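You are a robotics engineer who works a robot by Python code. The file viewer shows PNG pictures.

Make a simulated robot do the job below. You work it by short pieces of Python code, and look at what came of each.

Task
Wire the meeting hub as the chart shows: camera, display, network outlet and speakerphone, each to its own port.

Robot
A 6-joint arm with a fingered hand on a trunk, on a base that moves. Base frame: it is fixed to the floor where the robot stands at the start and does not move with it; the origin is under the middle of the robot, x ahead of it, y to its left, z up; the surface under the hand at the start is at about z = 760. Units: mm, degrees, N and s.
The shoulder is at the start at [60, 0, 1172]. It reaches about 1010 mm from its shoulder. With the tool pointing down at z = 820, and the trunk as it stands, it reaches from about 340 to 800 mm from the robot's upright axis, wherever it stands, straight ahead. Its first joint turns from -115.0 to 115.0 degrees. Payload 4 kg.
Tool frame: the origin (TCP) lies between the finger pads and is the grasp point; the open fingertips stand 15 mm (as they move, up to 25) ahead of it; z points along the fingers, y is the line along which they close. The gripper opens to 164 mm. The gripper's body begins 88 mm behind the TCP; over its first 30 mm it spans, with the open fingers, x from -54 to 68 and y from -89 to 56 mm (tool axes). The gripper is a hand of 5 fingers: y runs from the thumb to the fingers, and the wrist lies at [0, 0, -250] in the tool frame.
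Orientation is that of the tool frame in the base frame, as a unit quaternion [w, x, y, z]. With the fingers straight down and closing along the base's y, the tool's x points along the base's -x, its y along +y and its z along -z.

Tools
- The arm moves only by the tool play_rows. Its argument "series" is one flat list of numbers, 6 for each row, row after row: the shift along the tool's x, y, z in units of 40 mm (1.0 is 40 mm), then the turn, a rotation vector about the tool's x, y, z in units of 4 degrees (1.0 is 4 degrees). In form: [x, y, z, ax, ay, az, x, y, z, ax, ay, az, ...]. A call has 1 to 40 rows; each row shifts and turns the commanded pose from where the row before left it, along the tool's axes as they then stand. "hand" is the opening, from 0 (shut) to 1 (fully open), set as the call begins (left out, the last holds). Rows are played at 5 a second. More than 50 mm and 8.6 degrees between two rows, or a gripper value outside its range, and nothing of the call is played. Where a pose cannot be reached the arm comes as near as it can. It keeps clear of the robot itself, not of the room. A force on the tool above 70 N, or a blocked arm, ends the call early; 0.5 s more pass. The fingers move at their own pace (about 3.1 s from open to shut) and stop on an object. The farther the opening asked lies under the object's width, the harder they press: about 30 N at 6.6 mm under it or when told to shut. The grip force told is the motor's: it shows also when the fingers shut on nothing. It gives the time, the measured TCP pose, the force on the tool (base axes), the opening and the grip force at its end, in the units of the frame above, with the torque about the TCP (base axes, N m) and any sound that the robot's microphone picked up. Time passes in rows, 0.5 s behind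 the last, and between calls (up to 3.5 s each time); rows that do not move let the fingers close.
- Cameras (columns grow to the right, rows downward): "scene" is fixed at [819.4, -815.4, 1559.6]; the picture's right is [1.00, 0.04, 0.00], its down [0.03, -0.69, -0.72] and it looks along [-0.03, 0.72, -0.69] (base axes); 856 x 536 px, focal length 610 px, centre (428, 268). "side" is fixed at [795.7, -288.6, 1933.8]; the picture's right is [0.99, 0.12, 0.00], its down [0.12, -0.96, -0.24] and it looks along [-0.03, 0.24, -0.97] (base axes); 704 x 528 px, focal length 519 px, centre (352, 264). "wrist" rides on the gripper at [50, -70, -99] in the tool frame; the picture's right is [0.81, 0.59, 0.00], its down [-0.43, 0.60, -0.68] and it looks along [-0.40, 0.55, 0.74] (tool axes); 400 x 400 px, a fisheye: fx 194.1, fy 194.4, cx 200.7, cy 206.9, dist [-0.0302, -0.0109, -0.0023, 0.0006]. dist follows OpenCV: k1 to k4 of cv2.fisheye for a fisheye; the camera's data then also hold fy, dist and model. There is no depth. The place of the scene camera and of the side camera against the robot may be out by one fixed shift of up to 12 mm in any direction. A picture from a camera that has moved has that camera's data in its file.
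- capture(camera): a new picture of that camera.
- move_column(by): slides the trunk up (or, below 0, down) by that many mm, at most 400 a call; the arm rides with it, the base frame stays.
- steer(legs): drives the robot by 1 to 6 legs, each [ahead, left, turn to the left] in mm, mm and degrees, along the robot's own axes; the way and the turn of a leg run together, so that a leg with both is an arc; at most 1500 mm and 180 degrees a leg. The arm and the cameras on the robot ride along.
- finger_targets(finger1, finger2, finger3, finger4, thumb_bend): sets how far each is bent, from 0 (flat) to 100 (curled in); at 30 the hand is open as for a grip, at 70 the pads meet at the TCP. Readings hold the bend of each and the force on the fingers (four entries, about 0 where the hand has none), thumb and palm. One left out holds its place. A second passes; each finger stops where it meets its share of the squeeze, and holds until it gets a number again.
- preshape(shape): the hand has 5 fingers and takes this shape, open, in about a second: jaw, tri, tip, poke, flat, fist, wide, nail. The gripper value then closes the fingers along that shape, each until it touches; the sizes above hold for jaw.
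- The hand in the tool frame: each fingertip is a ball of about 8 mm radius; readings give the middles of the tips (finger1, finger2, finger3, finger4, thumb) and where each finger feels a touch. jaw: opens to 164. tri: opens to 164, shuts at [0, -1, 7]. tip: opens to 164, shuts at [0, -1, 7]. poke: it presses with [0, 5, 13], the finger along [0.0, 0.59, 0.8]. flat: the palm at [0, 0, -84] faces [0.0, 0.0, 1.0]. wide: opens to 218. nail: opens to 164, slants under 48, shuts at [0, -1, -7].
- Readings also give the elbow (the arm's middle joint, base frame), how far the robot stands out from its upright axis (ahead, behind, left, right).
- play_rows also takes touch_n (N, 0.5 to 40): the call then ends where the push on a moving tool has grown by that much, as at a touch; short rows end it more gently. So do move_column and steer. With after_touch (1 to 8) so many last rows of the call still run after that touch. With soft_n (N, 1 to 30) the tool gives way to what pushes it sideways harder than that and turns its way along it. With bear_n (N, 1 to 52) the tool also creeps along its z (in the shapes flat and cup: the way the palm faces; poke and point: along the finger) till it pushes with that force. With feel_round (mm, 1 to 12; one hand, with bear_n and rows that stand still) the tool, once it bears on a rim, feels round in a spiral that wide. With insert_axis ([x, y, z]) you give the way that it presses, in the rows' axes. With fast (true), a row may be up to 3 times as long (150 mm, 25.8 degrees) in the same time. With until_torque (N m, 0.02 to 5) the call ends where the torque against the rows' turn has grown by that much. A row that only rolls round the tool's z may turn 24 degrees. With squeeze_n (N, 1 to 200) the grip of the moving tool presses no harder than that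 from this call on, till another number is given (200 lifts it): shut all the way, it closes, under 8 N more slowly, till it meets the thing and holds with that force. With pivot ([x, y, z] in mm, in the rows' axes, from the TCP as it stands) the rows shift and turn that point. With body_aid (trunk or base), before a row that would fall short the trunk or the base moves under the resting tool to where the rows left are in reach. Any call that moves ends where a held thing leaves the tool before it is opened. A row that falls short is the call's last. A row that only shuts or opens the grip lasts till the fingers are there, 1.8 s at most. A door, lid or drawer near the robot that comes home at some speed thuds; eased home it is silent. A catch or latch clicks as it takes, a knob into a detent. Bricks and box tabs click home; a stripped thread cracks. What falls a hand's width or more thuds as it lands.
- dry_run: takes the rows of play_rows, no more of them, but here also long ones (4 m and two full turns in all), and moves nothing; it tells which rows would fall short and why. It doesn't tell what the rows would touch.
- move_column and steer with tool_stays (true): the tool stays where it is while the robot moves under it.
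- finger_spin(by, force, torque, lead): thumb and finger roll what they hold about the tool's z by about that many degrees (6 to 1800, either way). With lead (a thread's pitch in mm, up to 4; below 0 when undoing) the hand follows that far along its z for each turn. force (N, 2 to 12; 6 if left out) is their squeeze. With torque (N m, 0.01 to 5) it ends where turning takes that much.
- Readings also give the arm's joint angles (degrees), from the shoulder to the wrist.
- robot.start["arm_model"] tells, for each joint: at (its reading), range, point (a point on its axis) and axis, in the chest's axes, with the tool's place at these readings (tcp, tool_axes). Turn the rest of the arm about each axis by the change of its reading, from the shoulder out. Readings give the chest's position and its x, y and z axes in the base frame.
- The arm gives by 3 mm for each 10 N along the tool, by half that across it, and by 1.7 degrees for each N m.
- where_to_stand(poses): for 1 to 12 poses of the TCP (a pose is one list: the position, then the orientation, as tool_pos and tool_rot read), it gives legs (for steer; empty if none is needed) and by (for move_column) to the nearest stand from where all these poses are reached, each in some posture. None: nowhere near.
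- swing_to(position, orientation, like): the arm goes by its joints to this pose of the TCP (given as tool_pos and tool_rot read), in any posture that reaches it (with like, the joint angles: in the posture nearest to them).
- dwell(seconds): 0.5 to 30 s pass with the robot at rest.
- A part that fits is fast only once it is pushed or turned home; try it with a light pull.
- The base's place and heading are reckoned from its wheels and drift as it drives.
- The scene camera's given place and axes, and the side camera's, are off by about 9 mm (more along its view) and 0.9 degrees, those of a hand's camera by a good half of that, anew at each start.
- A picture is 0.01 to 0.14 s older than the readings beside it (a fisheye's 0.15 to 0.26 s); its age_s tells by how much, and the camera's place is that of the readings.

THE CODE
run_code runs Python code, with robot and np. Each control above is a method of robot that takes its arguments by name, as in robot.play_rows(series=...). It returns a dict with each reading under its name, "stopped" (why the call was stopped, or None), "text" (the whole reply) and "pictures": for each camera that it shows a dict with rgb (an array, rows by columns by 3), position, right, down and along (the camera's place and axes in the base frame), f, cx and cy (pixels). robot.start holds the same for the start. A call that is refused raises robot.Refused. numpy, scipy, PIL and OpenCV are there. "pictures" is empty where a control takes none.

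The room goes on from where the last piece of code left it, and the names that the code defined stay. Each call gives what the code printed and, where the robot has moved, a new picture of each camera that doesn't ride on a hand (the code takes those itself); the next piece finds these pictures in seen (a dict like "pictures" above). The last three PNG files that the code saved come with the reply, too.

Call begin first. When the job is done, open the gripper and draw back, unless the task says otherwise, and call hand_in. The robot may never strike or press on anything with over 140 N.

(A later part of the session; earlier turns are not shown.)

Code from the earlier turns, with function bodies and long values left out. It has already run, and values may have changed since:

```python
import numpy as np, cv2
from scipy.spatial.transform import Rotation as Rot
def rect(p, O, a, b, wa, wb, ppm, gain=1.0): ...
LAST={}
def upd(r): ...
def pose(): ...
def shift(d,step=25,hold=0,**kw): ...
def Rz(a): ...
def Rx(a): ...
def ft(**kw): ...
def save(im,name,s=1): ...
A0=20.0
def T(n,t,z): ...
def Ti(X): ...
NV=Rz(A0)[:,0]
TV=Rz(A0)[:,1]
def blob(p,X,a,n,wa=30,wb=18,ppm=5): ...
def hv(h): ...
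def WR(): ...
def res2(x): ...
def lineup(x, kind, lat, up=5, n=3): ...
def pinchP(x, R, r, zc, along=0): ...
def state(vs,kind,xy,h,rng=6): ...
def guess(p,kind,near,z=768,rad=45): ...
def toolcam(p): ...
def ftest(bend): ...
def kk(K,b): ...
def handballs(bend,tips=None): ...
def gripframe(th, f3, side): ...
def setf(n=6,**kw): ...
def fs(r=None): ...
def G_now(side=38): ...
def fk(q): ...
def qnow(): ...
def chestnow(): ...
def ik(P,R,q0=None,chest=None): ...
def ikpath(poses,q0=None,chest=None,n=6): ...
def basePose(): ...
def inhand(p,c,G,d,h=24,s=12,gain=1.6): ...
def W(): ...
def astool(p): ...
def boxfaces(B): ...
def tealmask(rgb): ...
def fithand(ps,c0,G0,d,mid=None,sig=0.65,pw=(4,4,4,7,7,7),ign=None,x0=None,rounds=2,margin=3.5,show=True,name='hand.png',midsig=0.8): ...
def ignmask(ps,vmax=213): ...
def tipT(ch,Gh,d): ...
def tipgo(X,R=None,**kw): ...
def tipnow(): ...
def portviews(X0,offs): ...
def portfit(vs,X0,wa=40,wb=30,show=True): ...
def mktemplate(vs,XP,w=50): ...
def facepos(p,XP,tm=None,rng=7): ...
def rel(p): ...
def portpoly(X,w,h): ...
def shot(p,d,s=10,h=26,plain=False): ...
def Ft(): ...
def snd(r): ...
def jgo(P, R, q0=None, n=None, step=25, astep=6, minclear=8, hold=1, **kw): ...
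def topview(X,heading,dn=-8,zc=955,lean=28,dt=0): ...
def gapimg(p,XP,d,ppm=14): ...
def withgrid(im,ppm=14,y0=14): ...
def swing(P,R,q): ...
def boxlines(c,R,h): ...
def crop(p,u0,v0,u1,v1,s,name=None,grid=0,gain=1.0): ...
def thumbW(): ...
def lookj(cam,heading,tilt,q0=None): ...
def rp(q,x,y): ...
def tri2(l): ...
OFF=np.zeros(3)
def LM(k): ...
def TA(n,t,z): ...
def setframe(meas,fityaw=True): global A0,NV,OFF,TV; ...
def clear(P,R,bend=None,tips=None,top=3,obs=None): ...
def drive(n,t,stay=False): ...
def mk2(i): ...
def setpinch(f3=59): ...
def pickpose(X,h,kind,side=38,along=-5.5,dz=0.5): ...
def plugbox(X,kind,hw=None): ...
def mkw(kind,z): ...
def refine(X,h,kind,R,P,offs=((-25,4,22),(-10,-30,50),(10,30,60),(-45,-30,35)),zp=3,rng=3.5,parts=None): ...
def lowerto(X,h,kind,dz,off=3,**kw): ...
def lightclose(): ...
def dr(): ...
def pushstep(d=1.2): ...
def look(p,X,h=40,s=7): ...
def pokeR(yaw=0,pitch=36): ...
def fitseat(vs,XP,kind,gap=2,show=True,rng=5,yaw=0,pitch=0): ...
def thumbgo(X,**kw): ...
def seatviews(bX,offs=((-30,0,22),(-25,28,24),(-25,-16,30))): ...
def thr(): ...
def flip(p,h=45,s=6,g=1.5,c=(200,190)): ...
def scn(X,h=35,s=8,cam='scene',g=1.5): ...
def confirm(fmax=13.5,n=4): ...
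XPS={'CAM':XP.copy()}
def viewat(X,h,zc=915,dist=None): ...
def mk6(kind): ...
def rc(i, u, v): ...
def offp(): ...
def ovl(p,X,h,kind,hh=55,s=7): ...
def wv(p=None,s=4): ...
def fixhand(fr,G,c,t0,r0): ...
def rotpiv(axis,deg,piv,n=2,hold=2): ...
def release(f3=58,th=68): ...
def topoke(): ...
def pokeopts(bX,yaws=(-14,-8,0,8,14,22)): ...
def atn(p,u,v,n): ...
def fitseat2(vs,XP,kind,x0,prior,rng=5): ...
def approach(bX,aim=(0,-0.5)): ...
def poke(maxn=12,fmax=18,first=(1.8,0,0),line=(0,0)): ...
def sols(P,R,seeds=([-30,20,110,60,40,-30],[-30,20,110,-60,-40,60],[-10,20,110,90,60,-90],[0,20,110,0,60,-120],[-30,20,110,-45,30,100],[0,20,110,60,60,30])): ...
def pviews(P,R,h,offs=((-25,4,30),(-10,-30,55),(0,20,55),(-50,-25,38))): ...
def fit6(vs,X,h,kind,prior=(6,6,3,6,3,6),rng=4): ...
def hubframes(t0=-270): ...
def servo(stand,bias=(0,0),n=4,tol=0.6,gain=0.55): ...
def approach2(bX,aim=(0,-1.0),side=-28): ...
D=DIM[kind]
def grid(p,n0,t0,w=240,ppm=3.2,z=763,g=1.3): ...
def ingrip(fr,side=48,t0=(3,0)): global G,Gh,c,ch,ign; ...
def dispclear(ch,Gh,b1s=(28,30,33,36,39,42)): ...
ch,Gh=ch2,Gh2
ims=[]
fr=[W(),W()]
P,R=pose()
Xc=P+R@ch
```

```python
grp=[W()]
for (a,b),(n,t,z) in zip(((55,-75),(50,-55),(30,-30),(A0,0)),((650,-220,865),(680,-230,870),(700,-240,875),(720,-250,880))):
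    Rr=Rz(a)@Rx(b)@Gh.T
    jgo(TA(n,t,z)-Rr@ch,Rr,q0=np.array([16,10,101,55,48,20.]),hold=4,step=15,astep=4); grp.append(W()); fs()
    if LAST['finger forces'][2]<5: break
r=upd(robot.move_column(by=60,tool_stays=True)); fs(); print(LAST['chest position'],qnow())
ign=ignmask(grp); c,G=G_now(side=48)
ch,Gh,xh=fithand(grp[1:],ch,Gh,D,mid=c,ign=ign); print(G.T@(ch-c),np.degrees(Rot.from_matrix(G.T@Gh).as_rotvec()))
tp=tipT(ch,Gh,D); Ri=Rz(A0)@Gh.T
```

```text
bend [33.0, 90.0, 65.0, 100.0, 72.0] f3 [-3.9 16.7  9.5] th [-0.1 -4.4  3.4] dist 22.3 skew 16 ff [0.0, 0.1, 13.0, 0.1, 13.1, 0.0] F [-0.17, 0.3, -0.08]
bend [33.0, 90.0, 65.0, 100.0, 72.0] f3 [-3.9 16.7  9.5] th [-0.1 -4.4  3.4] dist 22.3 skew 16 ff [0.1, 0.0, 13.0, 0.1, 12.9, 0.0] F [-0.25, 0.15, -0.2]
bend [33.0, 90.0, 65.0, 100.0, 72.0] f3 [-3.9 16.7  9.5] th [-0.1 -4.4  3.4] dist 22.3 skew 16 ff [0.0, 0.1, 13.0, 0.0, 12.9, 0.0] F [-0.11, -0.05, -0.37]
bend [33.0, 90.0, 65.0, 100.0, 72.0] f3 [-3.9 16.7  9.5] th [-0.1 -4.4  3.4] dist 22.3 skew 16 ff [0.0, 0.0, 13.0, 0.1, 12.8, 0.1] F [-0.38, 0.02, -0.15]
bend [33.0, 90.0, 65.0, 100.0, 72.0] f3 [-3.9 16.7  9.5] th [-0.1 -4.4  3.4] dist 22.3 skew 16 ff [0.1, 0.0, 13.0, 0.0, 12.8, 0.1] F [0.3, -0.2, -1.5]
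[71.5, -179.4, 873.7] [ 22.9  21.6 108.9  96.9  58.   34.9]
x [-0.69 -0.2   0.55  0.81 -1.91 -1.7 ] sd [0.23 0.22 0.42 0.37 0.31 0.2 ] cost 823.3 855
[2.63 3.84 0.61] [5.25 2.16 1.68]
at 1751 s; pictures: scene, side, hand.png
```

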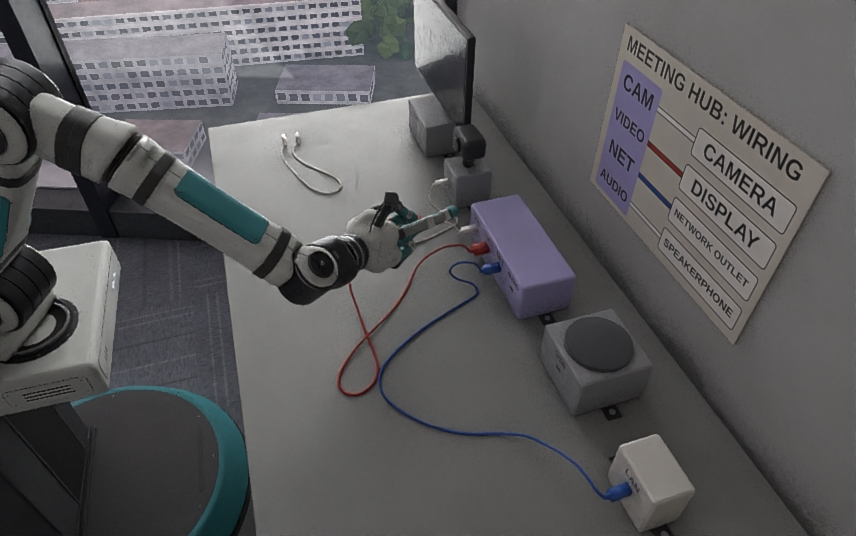

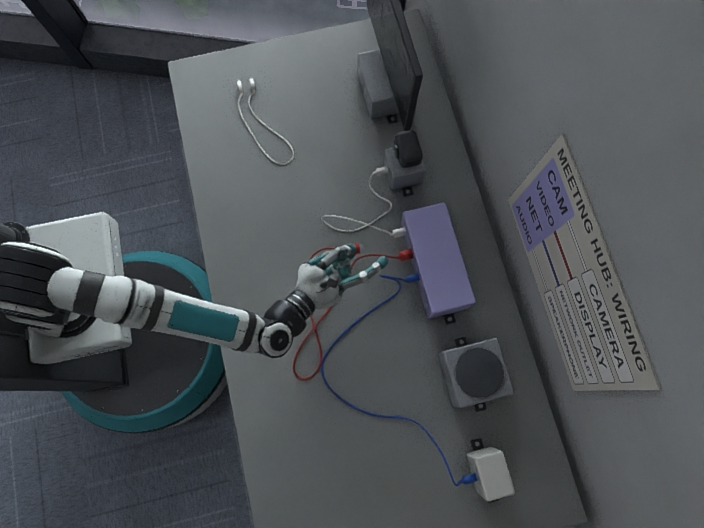

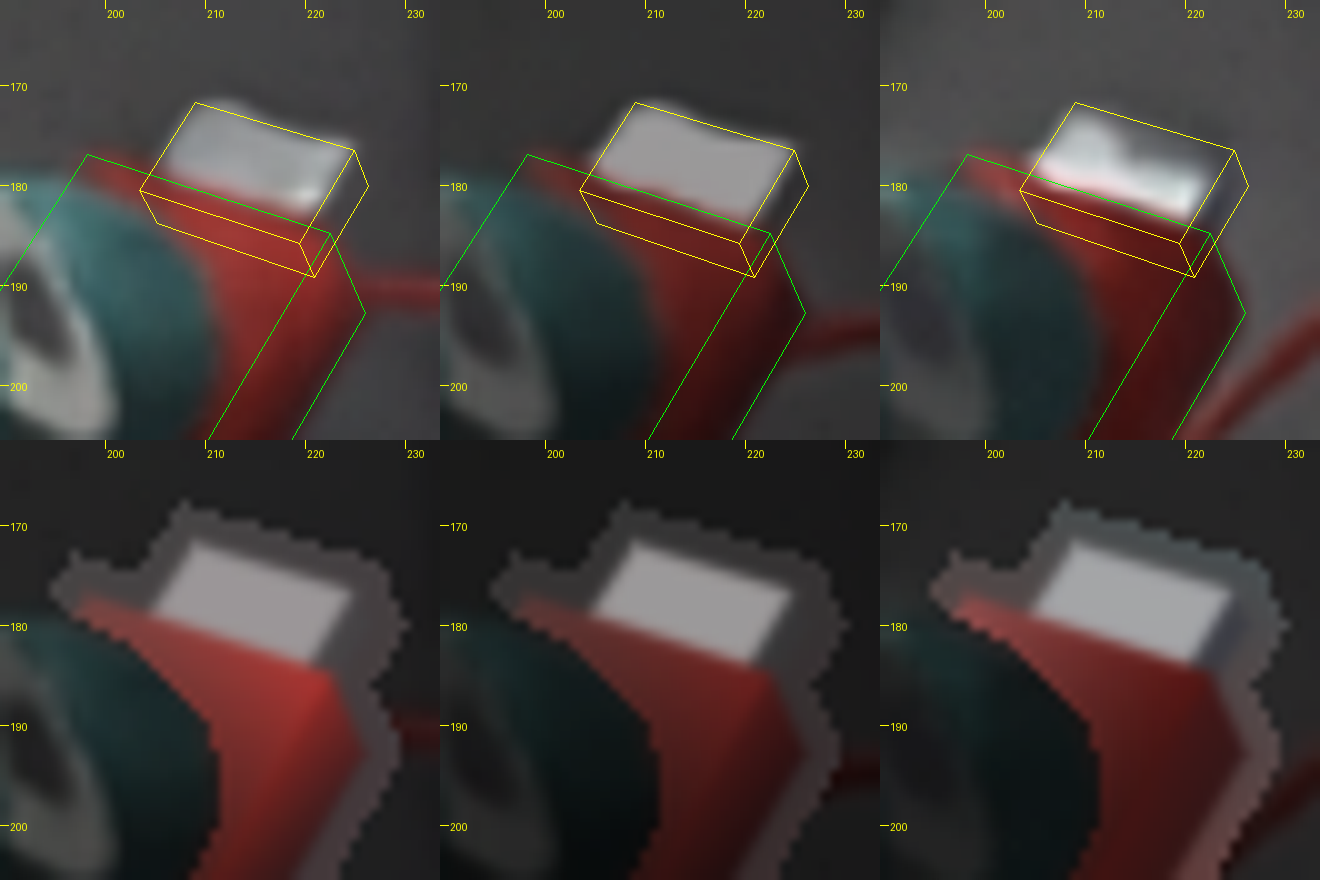

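```python
g3=hubframes(-270)
ch3,Gh3,xh=fithand([g3[0],g3[1],g3[2],g3[3]],ch,Gh,D,mid=c,ign=ign); print(G.T@(ch3-c),np.degrees(Rot.from_matrix(G.T@Gh3).as_rotvec()))
ch4,Gh4,xh=fithand([grp[2],grp[3],g3[0],g3[2]],ch,Gh,D,mid=c,ign=ign); print(G.T@(ch4-c),np.degrees(Rot.from_matrix(G.T@Gh4).as_rotvec()))
```

```text
bend [33.0, 90.0, 65.0, 100.0, 72.0] f3 [-4.7 17.5  9.3] th [ 0.8 -2.7  2.6] dist 22.0 skew 18 ff [0.0, 0.0, 13.0, 0.0, 12.8, 0.1] F [0.09, 0.01, -0.5]
x [ 0.31  0.11 -0.84 -1.81 -2.83  0.02] sd [0.22 0.24 0.46 0.51 0.55 0.29] cost 264.4 889
[ 2.9   4.04 -0.23] [ 3.49 -0.69  1.61]
x [-0.09 -0.12 -0.02  0.62  0.21  0.8 ] sd [0.21 0.22 0.43 0.38 0.32 0.19] cost 726.1 875
[2.55 3.72 0.58] [5.88 2.35 2.48]
at 1755 s; pictures: scene, side, hand.png
```

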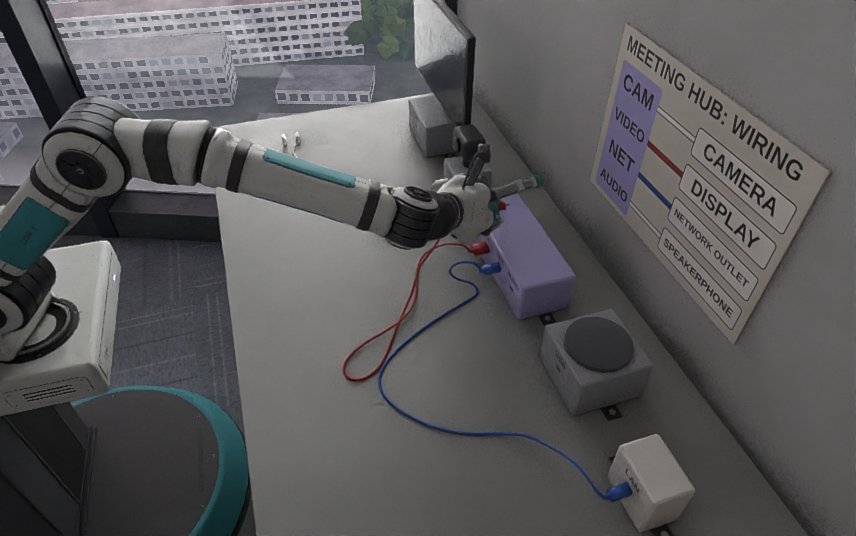

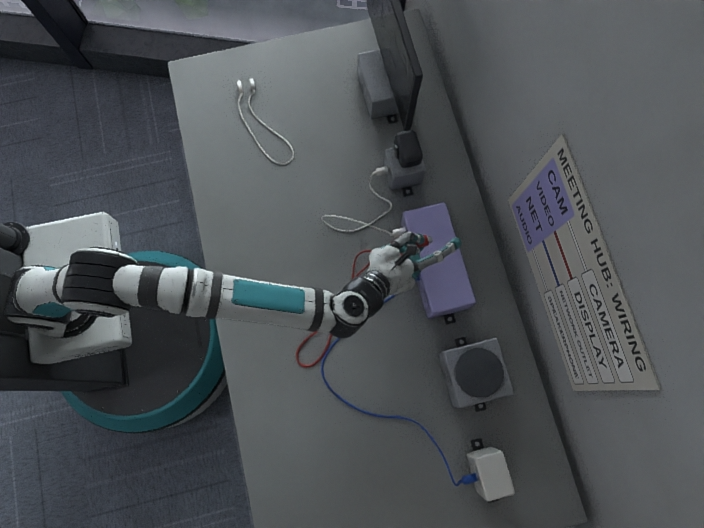

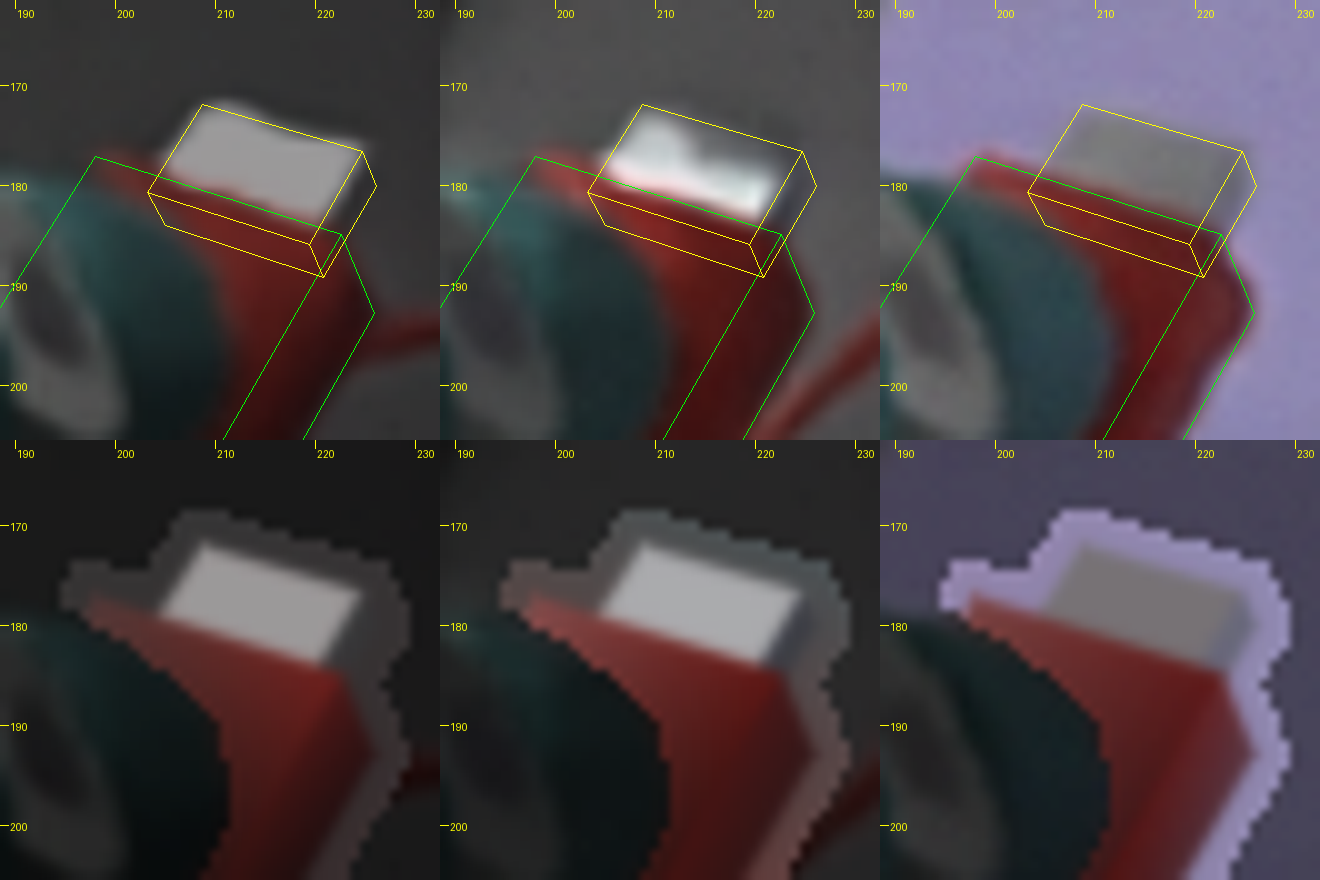

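```python
ch,Gh=fixhand([grp[2],g3[0],g3[1],g3[2]],G,c,(2.7,3.9,0.2),(4.2,0.6,1.8))
tp=tipT(ch,Gh,D); Ri=Rz(A0)@Gh.T
dispclear(ch,Gh,(30,32,33,34,36))
for n,t,z in ((755,-240,890),(750,-130,885),(750,-20,875),(755,80,865),(765,150,855)):
    P=TA(n,t,z)-Ri@tp; cl=clear(P,Ri); assert cl[0][2]>12,cl
    jgo(P,Ri,step=12,astep=4,hold=1); print(cl[0],qnow().round()); fs()
    if LAST['finger forces'][2]<5 or np.linalg.norm(Ft())>3: break
save(np.hstack([wv(),W()['rgb']]),'w.png')
```

```text
x [ 0.08  0.02  0.01  0.06 -0.   -0.53] sd [0.03 0.05 0.05 0.1  0.09 0.16] cost 357.7 890
[2.78 3.92 0.21] [4.26 0.62 1.27]
[ 0.73  0.61 -0.31]
30 [('mon', 'f1tip', 4.8), ('mon', 'f1tip', 2.2), ('mon', 'f1tip', -0.1)]
32 [('disp', 'f1tip', 4.0), ('disp', 'f1tip', 4.0), ('mon', 'f1tip', 2.7)]
33 [('disp', 'f1tip', 3.0), ('disp', 'f1tip', 3.0), ('disp', 'f1tip', 3.0)]
34 [('disp', 'f1tip', 1.9), ('disp', 'f1tip', 1.9), ('disp', 'f1tip', 1.9)]
36 [('disp', 'f1tip', -0.1), ('disp', 'f1tip', -0.1), ('disp', 'f1tip', -0.1)]
[('disp', 'f1tip', 2.7), ('mon', 'f1tip', 5.3), ('table', 'f3prox', 5.5), ('table', 'f3mid', 5.5), ('disp', 'f5tip', 7.6), ('disp', 'f3tip', 8.0), ('disp', 'f1mid', 10.1)]
[None, None, [-4.5, 11.9, 6.5], None, [-1.0, 1.7, 5.3]]
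('table', 'f3prox', 91.8) [ 21.  22. 104.  91.  58.  44.]
bend [33.0, 90.0, 65.0, 100.0, 72.0] f3 [-4.7 17.5  9.3] th [ 0.8 -2.7  2.6] dist 22.0 skew 18 ff [0.0, 0.1, 13.0, 0.0, 12.9, 0.0] F [-0.1, -0.3, -0.7]
('table', 'f3prox', 86.8) [ 10.  18. 111. 100.  48.  40.]
bend [33.0, 90.0, 65.0, 100.0, 72.0] f3 [-4.7 17.5  9.3] th [ 0.8 -2.7  2.6] dist 22.0 skew 18 ff [0.0, 0.0, 12.9, 0.0, 12.8, 0.0] F [-0.6, -0.1, -1.1]
('lens', 'f1tip', 71.6) [ -4.  17. 114. 114.  39.  32.]
bend [33.0, 90.0, 65.0, 100.0, 72.0] f3 [-4.7 17.5  9.3] th [ 0.8 -2.7  2.6] dist 22.0 skew 18 ff [0.0, 0.0, 13.1, 0.0, 12.8, 0.0] F [-0.4, -0.2, -0.5]
('table', 'f3prox', 66.8) [-15.  21. 110. 129.  32.  24.]
bend [33.0, 90.0, 65.0, 100.0, 72.0] f3 [-4.7 17.5  9.3] th [ 0.8 -2.7  2.6] dist 22.0 skew 18 ff [0.0, 0.1, 13.0, 0.0, 12.8, 0.0] F [0.4, 0.1, -0.9]
('table', 'f3prox', 56.8) [-23.  26. 104. 139.  27.  17.]
bend [33.0, 90.0, 65.0, 100.0, 72.0] f3 [-4.7 17.5  9.3] th [ 0.8 -2.7  2.6] dist 22.0 skew 18 ff [0.1, 0.0, 13.0, 0.1, 12.8, 0.1] F [-0.2, 0.1, -0.6]
at 1770 s; pictures: scene, side, hand.png, w.png
```

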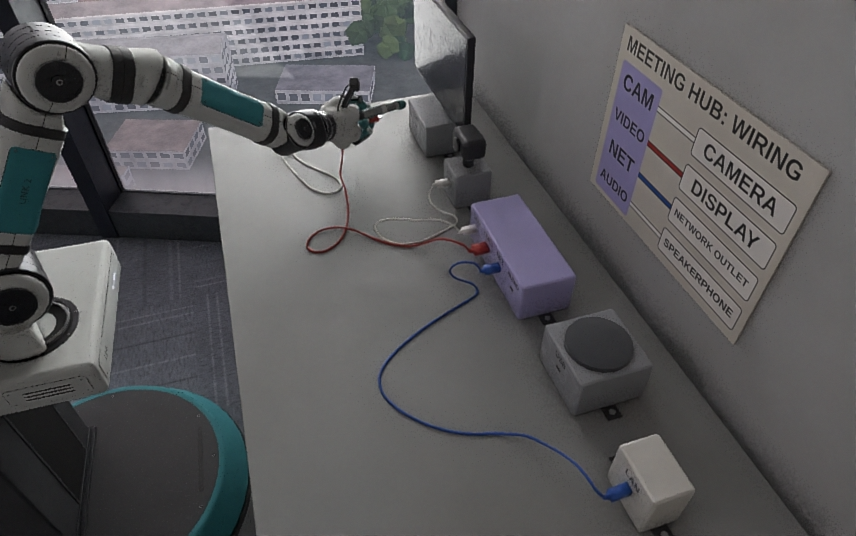

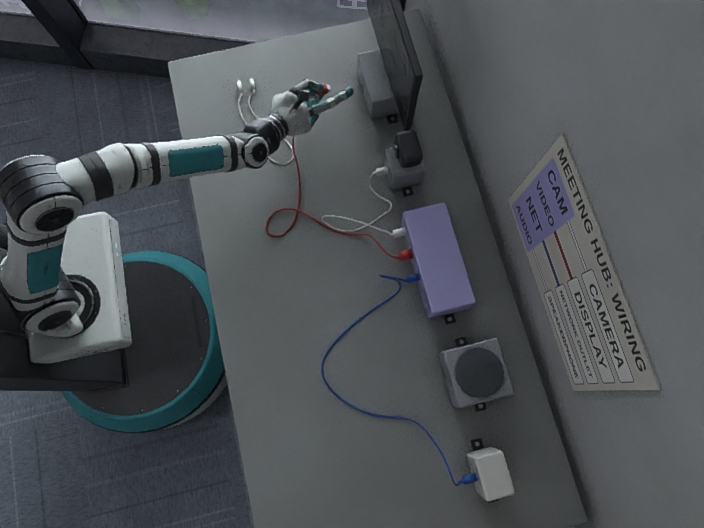

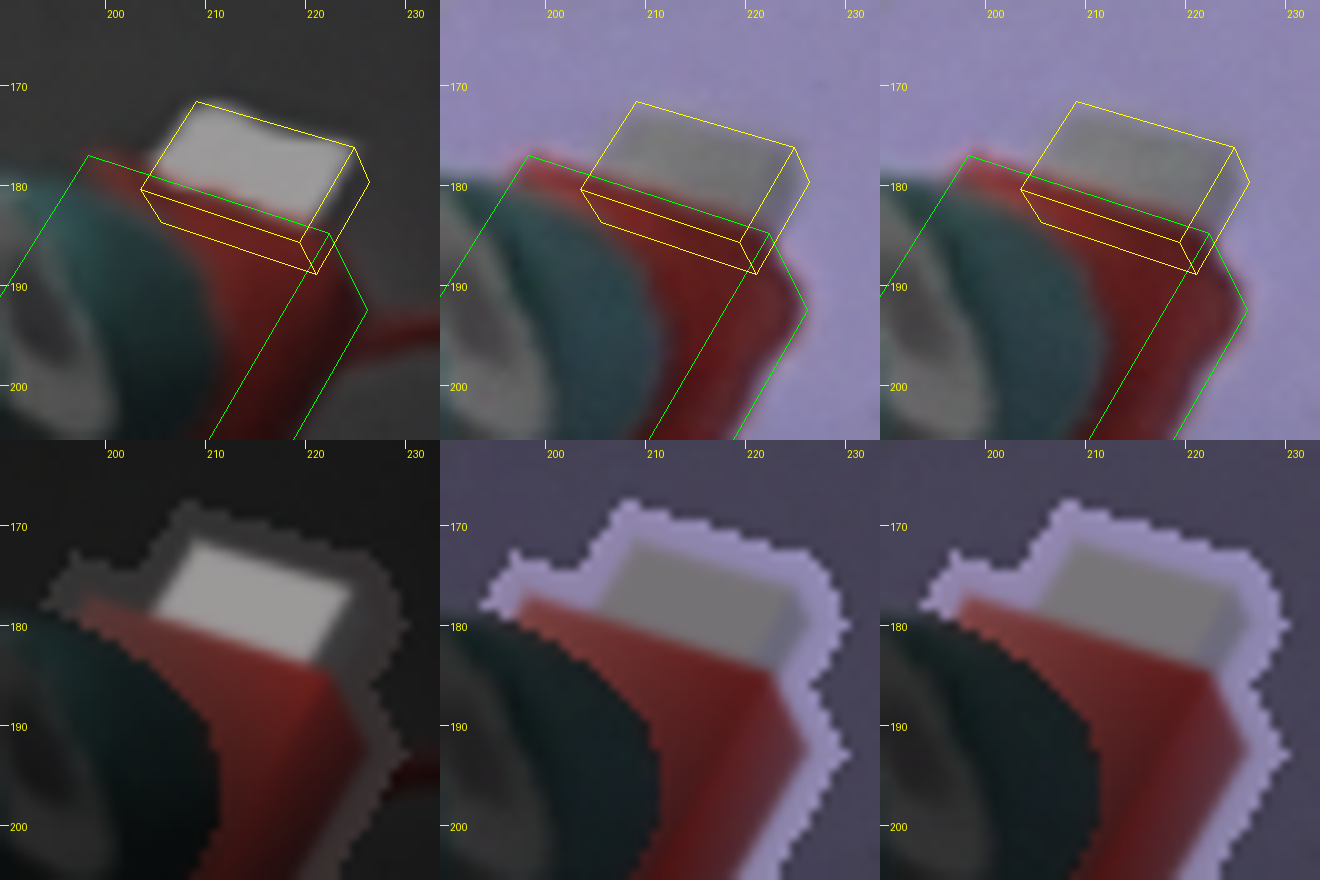

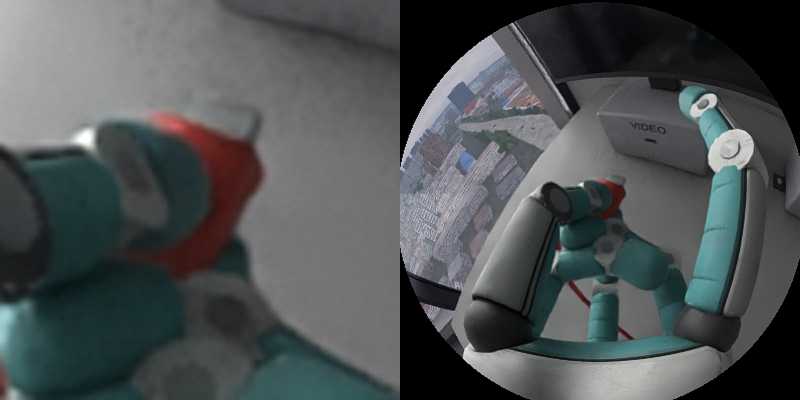

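```python
r=ft(finger1=31); fs()
X0=LM('disp'); X0[2]=804
offs=[(-50,10,40),(-50,28,20),(-65,0,10),(-40,-30,12),(-70,-25,25),(-40,12,28),(-25,0,6)]
for o in offs: print(o,clear(X0+T(*o)-Ri@tp,Ri,top=2))
assert all(clear(X0+T(*o)-Ri@tp,Ri,top=1)[0][2]>4 for o in offs)
vs=portviews(X0,offs); fs()
XP=portfit(vs,X0,30,20); print(Ti(XP)-OFF)
```

```text
bend [31.0, 90.0, 65.0, 100.0, 72.0] f3 [-4.7 17.5  9.3] th [ 0.8 -2.7  2.6] dist 22.0 skew 18 ff [0.0, 0.0, 13.0, 0.1, 12.7, 0.1] F [0.11, 0.15, 0.14]
(-50, 10, 40) [('table', 'f3prox', 45.8), ('table', 'f3mid', 45.8)]
(-50, 28, 20) [('table', 'f3prox', 25.8), ('table', 'f3mid', 25.8)]
(-65, 0, 10) [('table', 'f3prox', 15.8), ('table', 'f3mid', 15.8)]
(-40, -30, 12) [('table', 'f3prox', 17.8), ('table', 'f3mid', 17.8)]
(-70, -25, 25) [('table', 'f3prox', 30.8), ('table', 'f3mid', 30.8)]
(-40, 12, 28) [('disp', 'f1tip', 32.9), ('table', 'f3prox', 33.8)]
(-25, 0, 6) [('disp', 'f1tip', 10.7), ('table', 'f3prox', 11.8)]
bend [31.0, 90.0, 65.0, 100.0, 72.0] f3 [-4.7 17.5  9.3] th [ 0.8 -2.7  2.6] dist 22.0 skew 18 ff [0.0, 0.0, 13.0, 0.1, 12.9, 0.0] F [0.14, -0.16, -0.16]
port [850.67 171.14 803.35] 7 [[1.0, 0.7], [-0.6, -0.1], [-0.6, -0.7], [0.3, -0.0], [-0.7, 0.3], [-0.1, -0.2], [0.7, -0.2]]
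[852.33 168.1  803.35]
at 1782 s; pictures: scene, side
```

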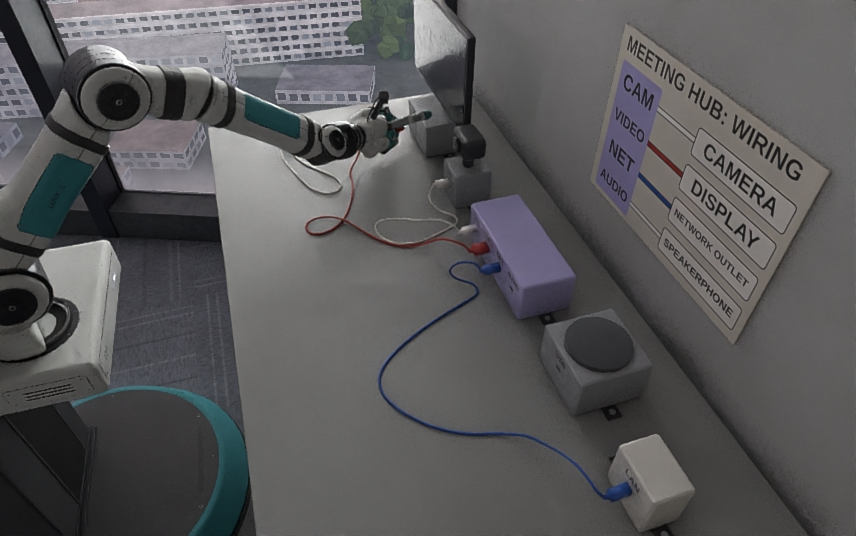

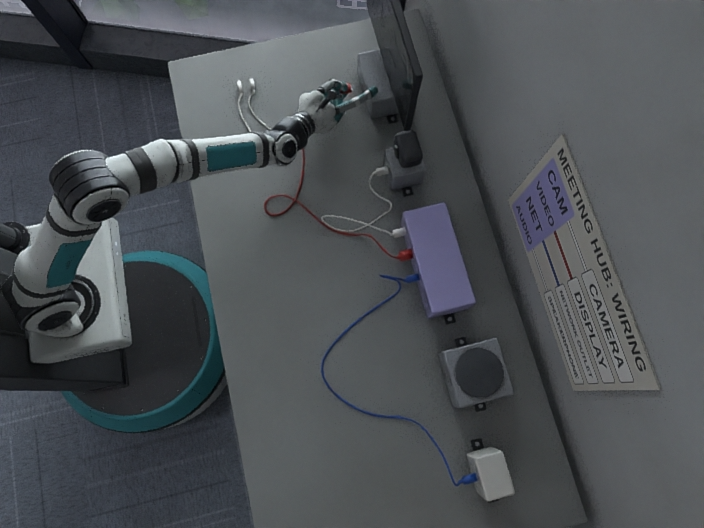

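```python
XPS['disp']=XP.copy()
save(np.hstack([rect(p,XP+[0,0,8],-TV,[0,0,-1],50,50,5,2.0) for p in vs]),'port2.png')
TM=mktemplate(vs,XP,44)
tipgo(XP+T(-12,0,0),step=6,hold=3,check=False,touch_n=3); print(dr(),Ft().round(1)); fs()
p=servo(12,n=3); print(dr())
save(np.hstack([shot(p,D),cv2.resize(p['rgb'],(520,520))]),'shot.png')
```

```text
[-11.3   0.   -1.4] [-0.1 -0.2 -0.2]
bend [31.0, 90.0, 65.0, 100.0, 72.0] f3 [-4.7 17.5  9.3] th [ 0.8 -2.7  2.6] dist 22.0 skew 18 ff [0.0, 0.0, 13.1, 0.0, 12.9, 0.1] F [-0.07, -0.21, -0.21]
  rel [-10.94   0.12  -1.63] 0.85
  rel [-12.25  -0.98   0.39] 0.87
  rel [-12.27  -0.93   0.2 ] 0.87
[-11.   -0.2  -1. ]
at 1785 s; pictures: scene, side, port2.png, shot.png
```

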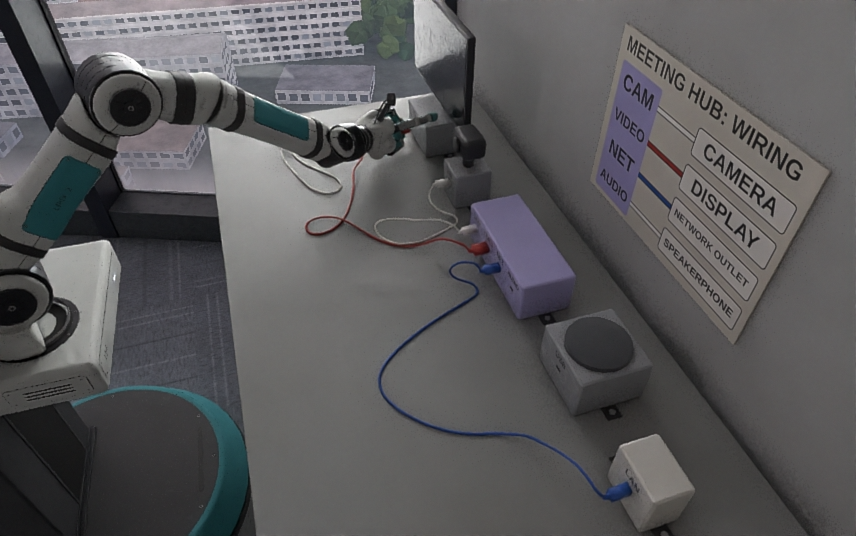

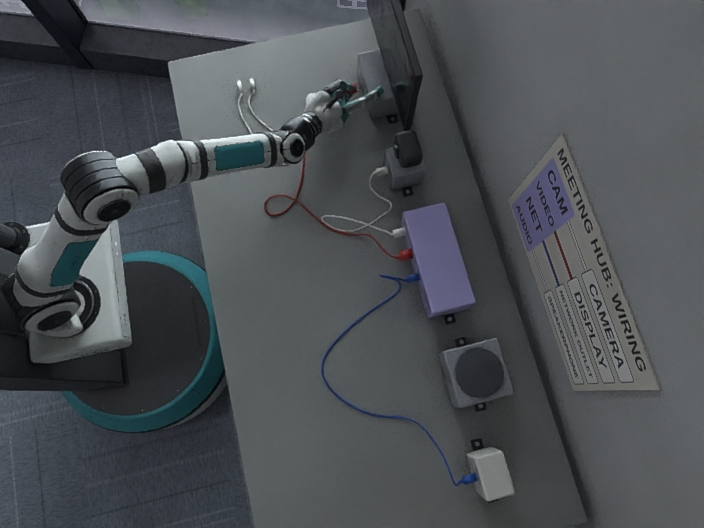

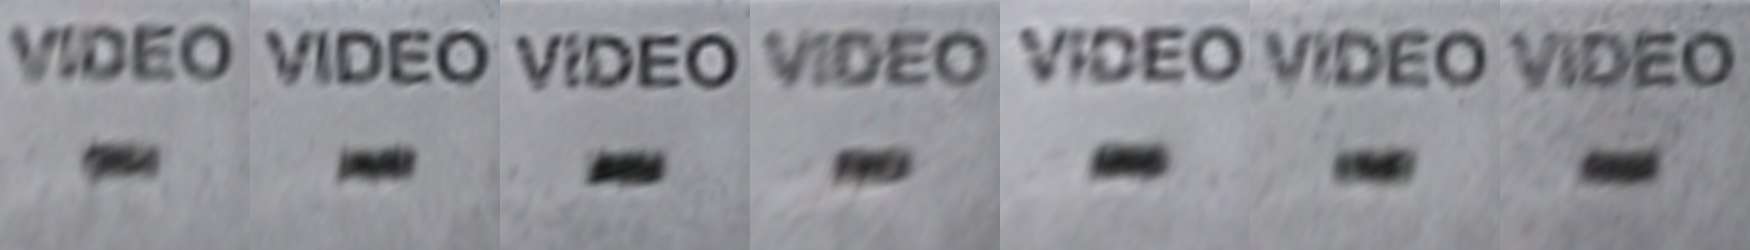

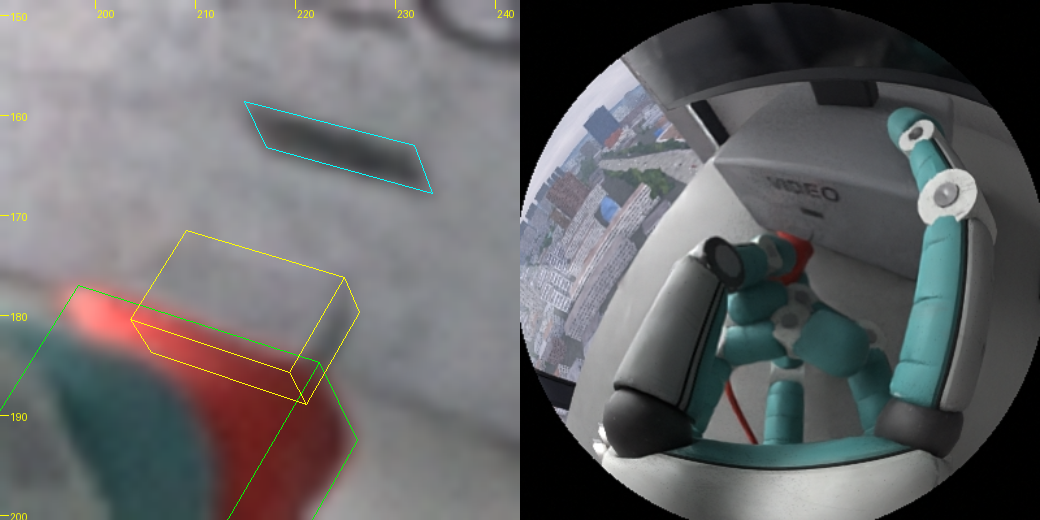

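```python
r=shift(T(7,0.5,0),step=2,hold=3,touch_n=2.5); print(r['stopped'],dr(),Ft().round(1),LAST['finger forces'])
p=servo(5); im1=shot(p,D)
r=shift(T(10,0,0),step=.6,touch_n=2.0,hold=2); print(r['stopped'],dr(),Ft().round(1),LAST['finger forces'],snd(r))
p=W(); print(rel(p))
save(np.hstack([im1,shot(p,D,plain=True),cv2.resize(p['rgb'],(520,520))]),'shot.png')
```

```text
None [-3.9  1.  -2.1] [ 0.2 -0.1  0.1] [0.1, 0.0, 12.9, 0.0, 12.9, 0.1]
  rel [-2.74  1.1  -3.29] 0.62
  rel [-4.3  -0.92  0.7 ] 0.64
  rel [-4.06  0.54 -0.37] 0.63
stopped in row 11: the force on the tool changed by as much as was asked; the commanded pose now lies on the row's line, as far along as the tool got [-2.2  0.1 -0.9] [-0.5  0.2 -0.1] [0.1, 0.0, 13.0, 0.0, 13.0, 0.1] []
(array([-1.95, -1.59,  0.18]), np.float32(0.69251233))
at 1791 s; pictures: scene, side, shot.png
```

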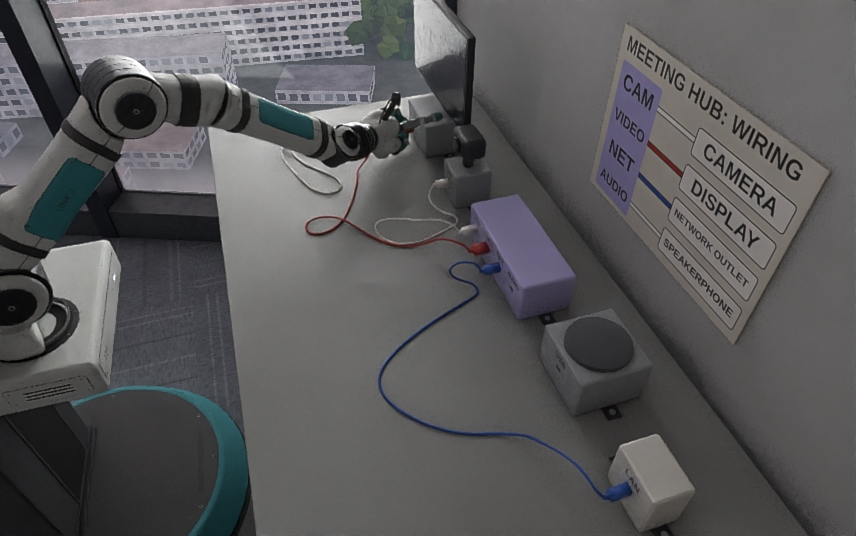

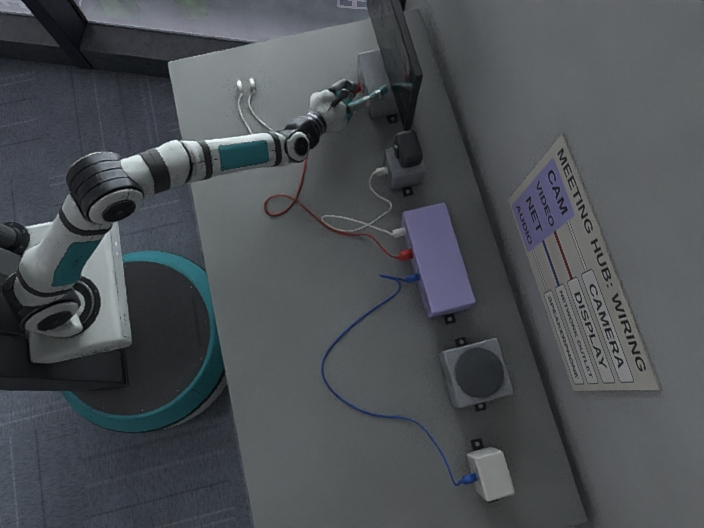

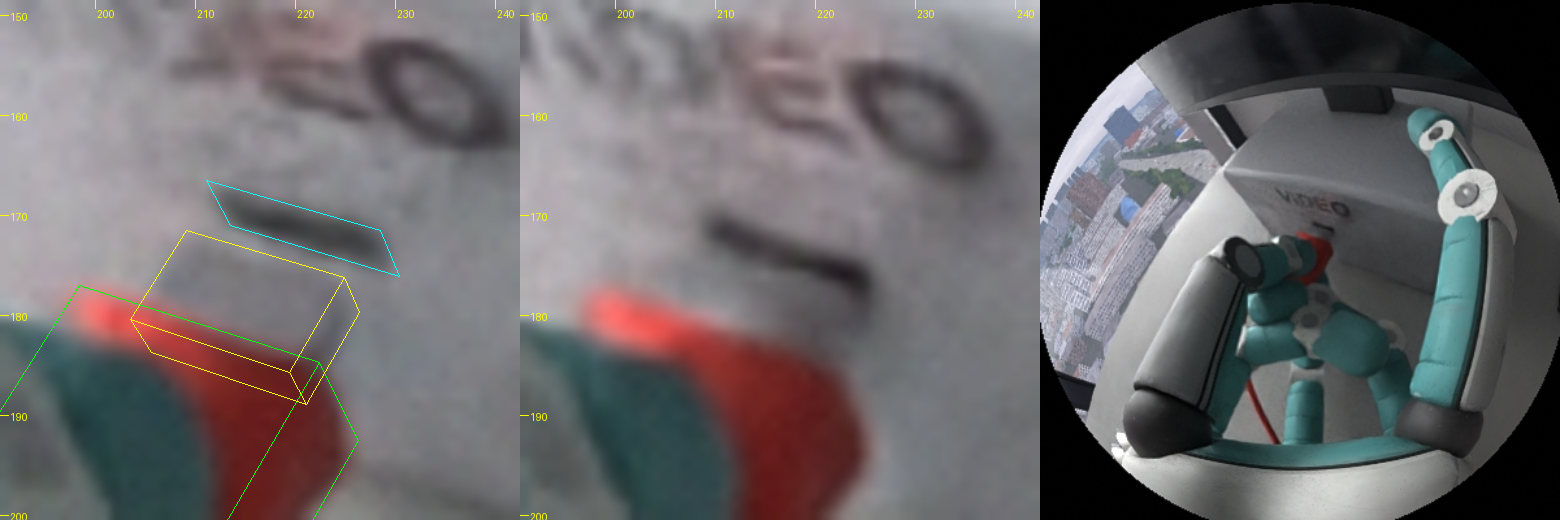

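```python
ims=[]
for i in range(5):
    r,p,F=pushstep(1.1); ims.append(shot(p,D,plain=True,s=7))
    if snd(r) or F[0]<-5: break
save(np.hstack(ims),'shot.png')
```

```text
[-1.8  0.5 -1.1] [-1.8  0.  -0.3] [0.1, 0.1, 13.1, 0.1, 12.5, 0.0] [-6.1 17.   8.8] [ 0.8 -2.7  2.6] []
[-1.3  0.9 -1.1] [-5.7 -0.9 -0. ] [0.1, 0.0, 13.3, 0.1, 13.3, 0.1] [-6.1 17.   8.8] [ 0.8 -2.7  2.6] []
at 1793 s; pictures: scene, side, shot.png
```

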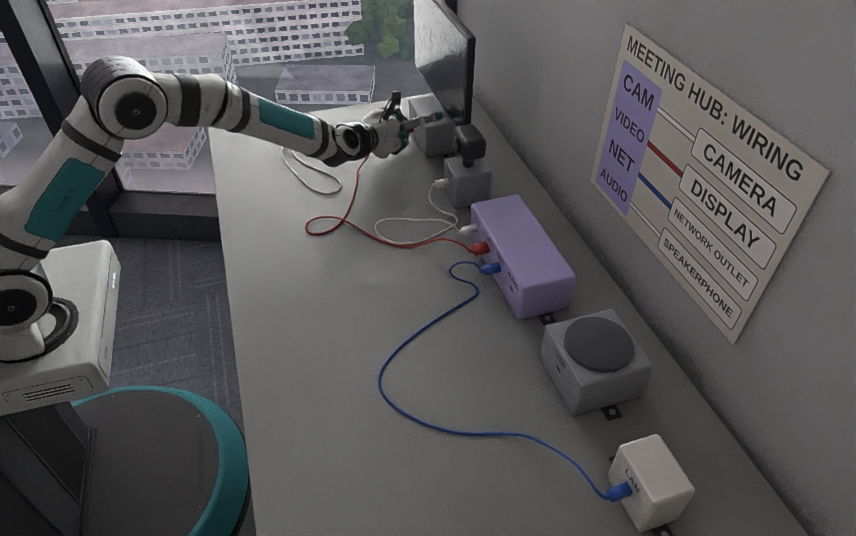

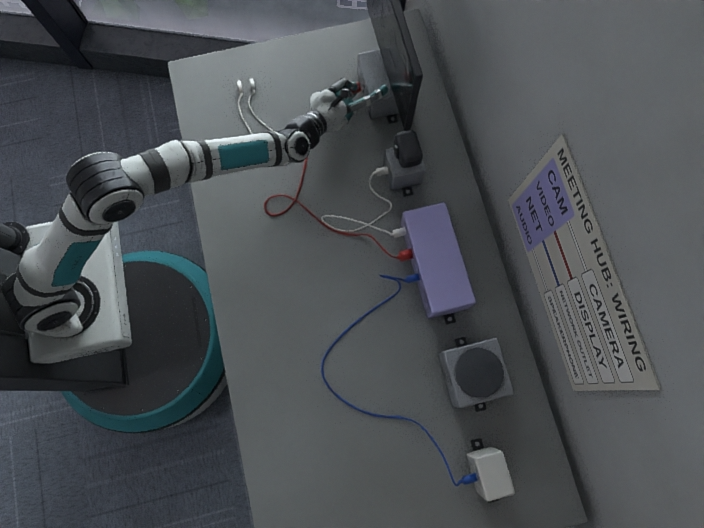

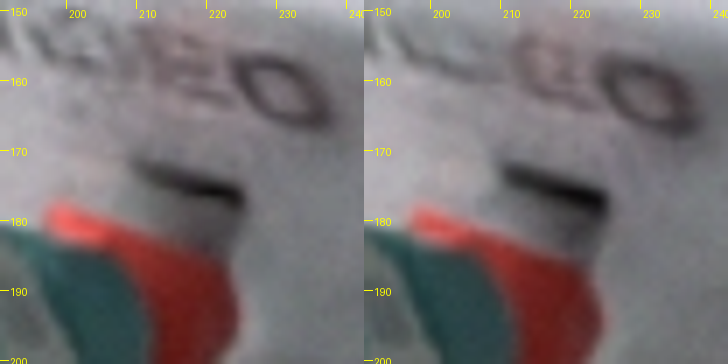

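```python
ims=[]
r=shift(T(-2.2,0,0),step=.7,hold=3); print(dr(),Ft().round(1)); p=W(); ims.append(shot(p,D,plain=True,s=7))
r=shift(T(0,-0.2,1.4),step=.7,hold=3); print(dr(),Ft().round(1)); p=W(); ims.append(shot(p,D,plain=True,s=7))
for i in range(3):
    r,p,F=pushstep(1.0); ims.append(shot(p,D,plain=True,s=7))
    if snd(r) or F[0]<-4.5: break
save(np.hstack(ims),'shot.png')
```

```text
[-1.5  0.9 -0.4] [-1.6 -0.6 -0.4]
[-0.1  1.  -0.3] [-1.8 -0.  -0.8]
[-1.6  1.1  1.6] [-3.9 -0.3 -0.5] [0.1, 0.0, 13.3, 0.0, 12.5, 0.1] [-6.1 17.   8.8] [ 0.8 -2.7  2.6] []
[-1.6  1.1  1.6] [-3.9 -0.1 -0.3] [0.0, 0.0, 13.4, 0.0, 12.4, 0.1] [-6.1 17.   8.8] [ 0.8 -2.7  2.6] []
[-1.4  1.2  1.3] [-6.1 -1.  -0.1] [0.0, 0.0, 13.4, 0.0, 13.2, 0.0] [-6.1 17.   8.8] [ 0.8 -2.7  2.6] []
at 1799 s; pictures: scene, side, shot.png
```

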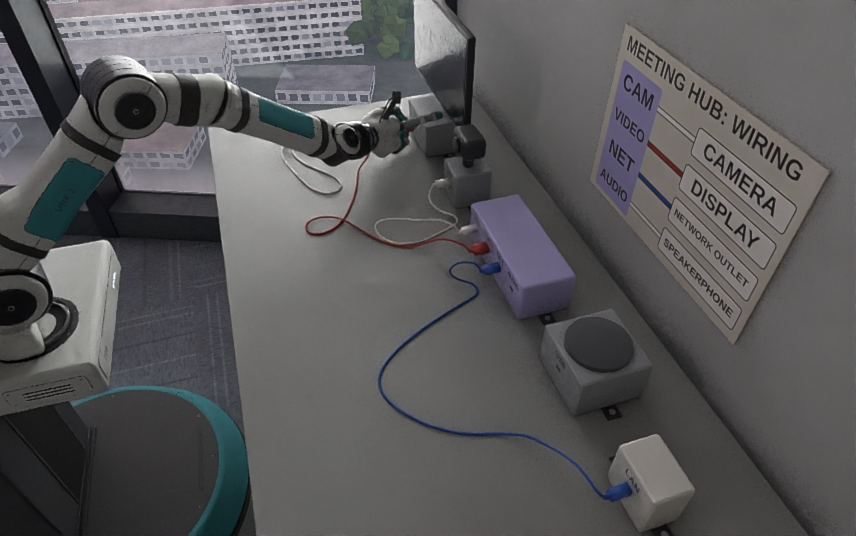

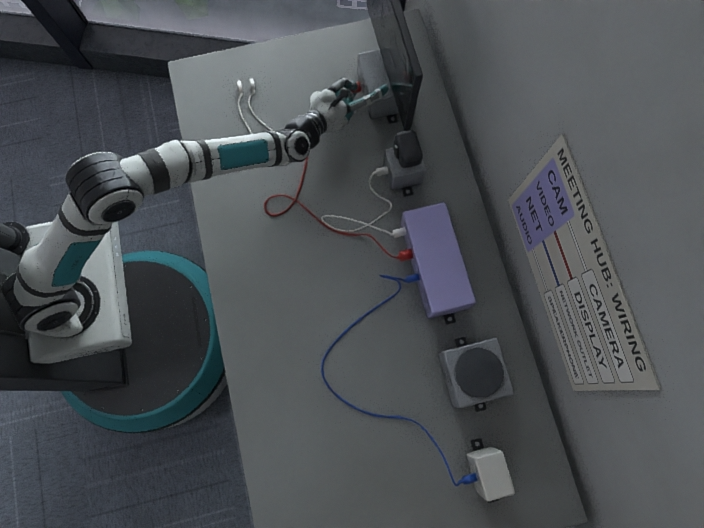

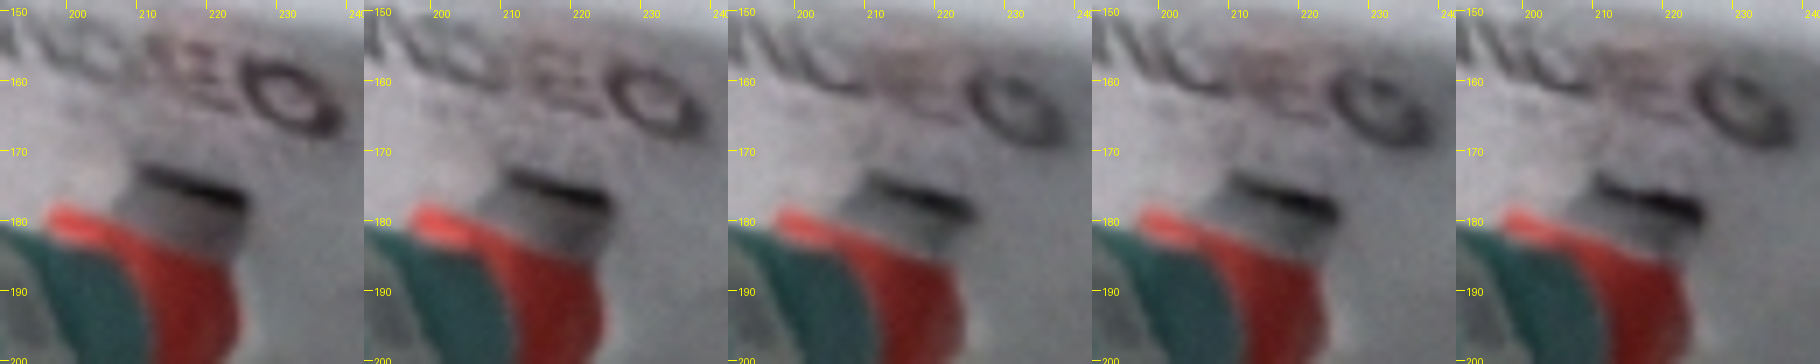

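```python
r=shift(T(-7,0,0),step=1,hold=3); print(dr(),Ft().round(1)); fs()
ims=[];fr=[]
for i in range(3):
    p=W(); fr.append(p); b=blob(p,XP,-TV,NV,26,14); print(rel(p), None if b is None else Ti(p['P']+p['R']@tp-b).round(2))
ims.append(shot(p,D)); ims.append(shot(p,D,plain=True))
av=dict(p); av['rgb']=np.mean([q['rgb'] for q in fr],0).astype(np.uint8); ims.append(shot(av,D,plain=True))
save(np.hstack(ims),'shot.png')
```

```text
[-5.3  0.2 -0.3] [-0.   0.4  0.1]
bend [31.0, 90.0, 64.0, 100.0, 73.0] f3 [-6.1 17.   8.8] th [ 0.8 -2.7  2.6] dist 21.8 skew 17 ff [0.1, 0.0, 12.7, 0.0, 12.6, 0.1] F [-0.17, 0.4, 0.07]
(array([-4.57, -0.34,  0.51]), np.float32(0.64051956)) [-4.57 -0.04  0.82]
(array([-4.57, -0.32,  0.51]), np.float32(0.6391105)) [-4.57  0.01  0.78]
(array([-4.57, -0.31,  0.53]), np.float32(0.63463026)) [-4.57 -0.05  0.76]
at 1801 s; pictures: scene, side, shot.png
```

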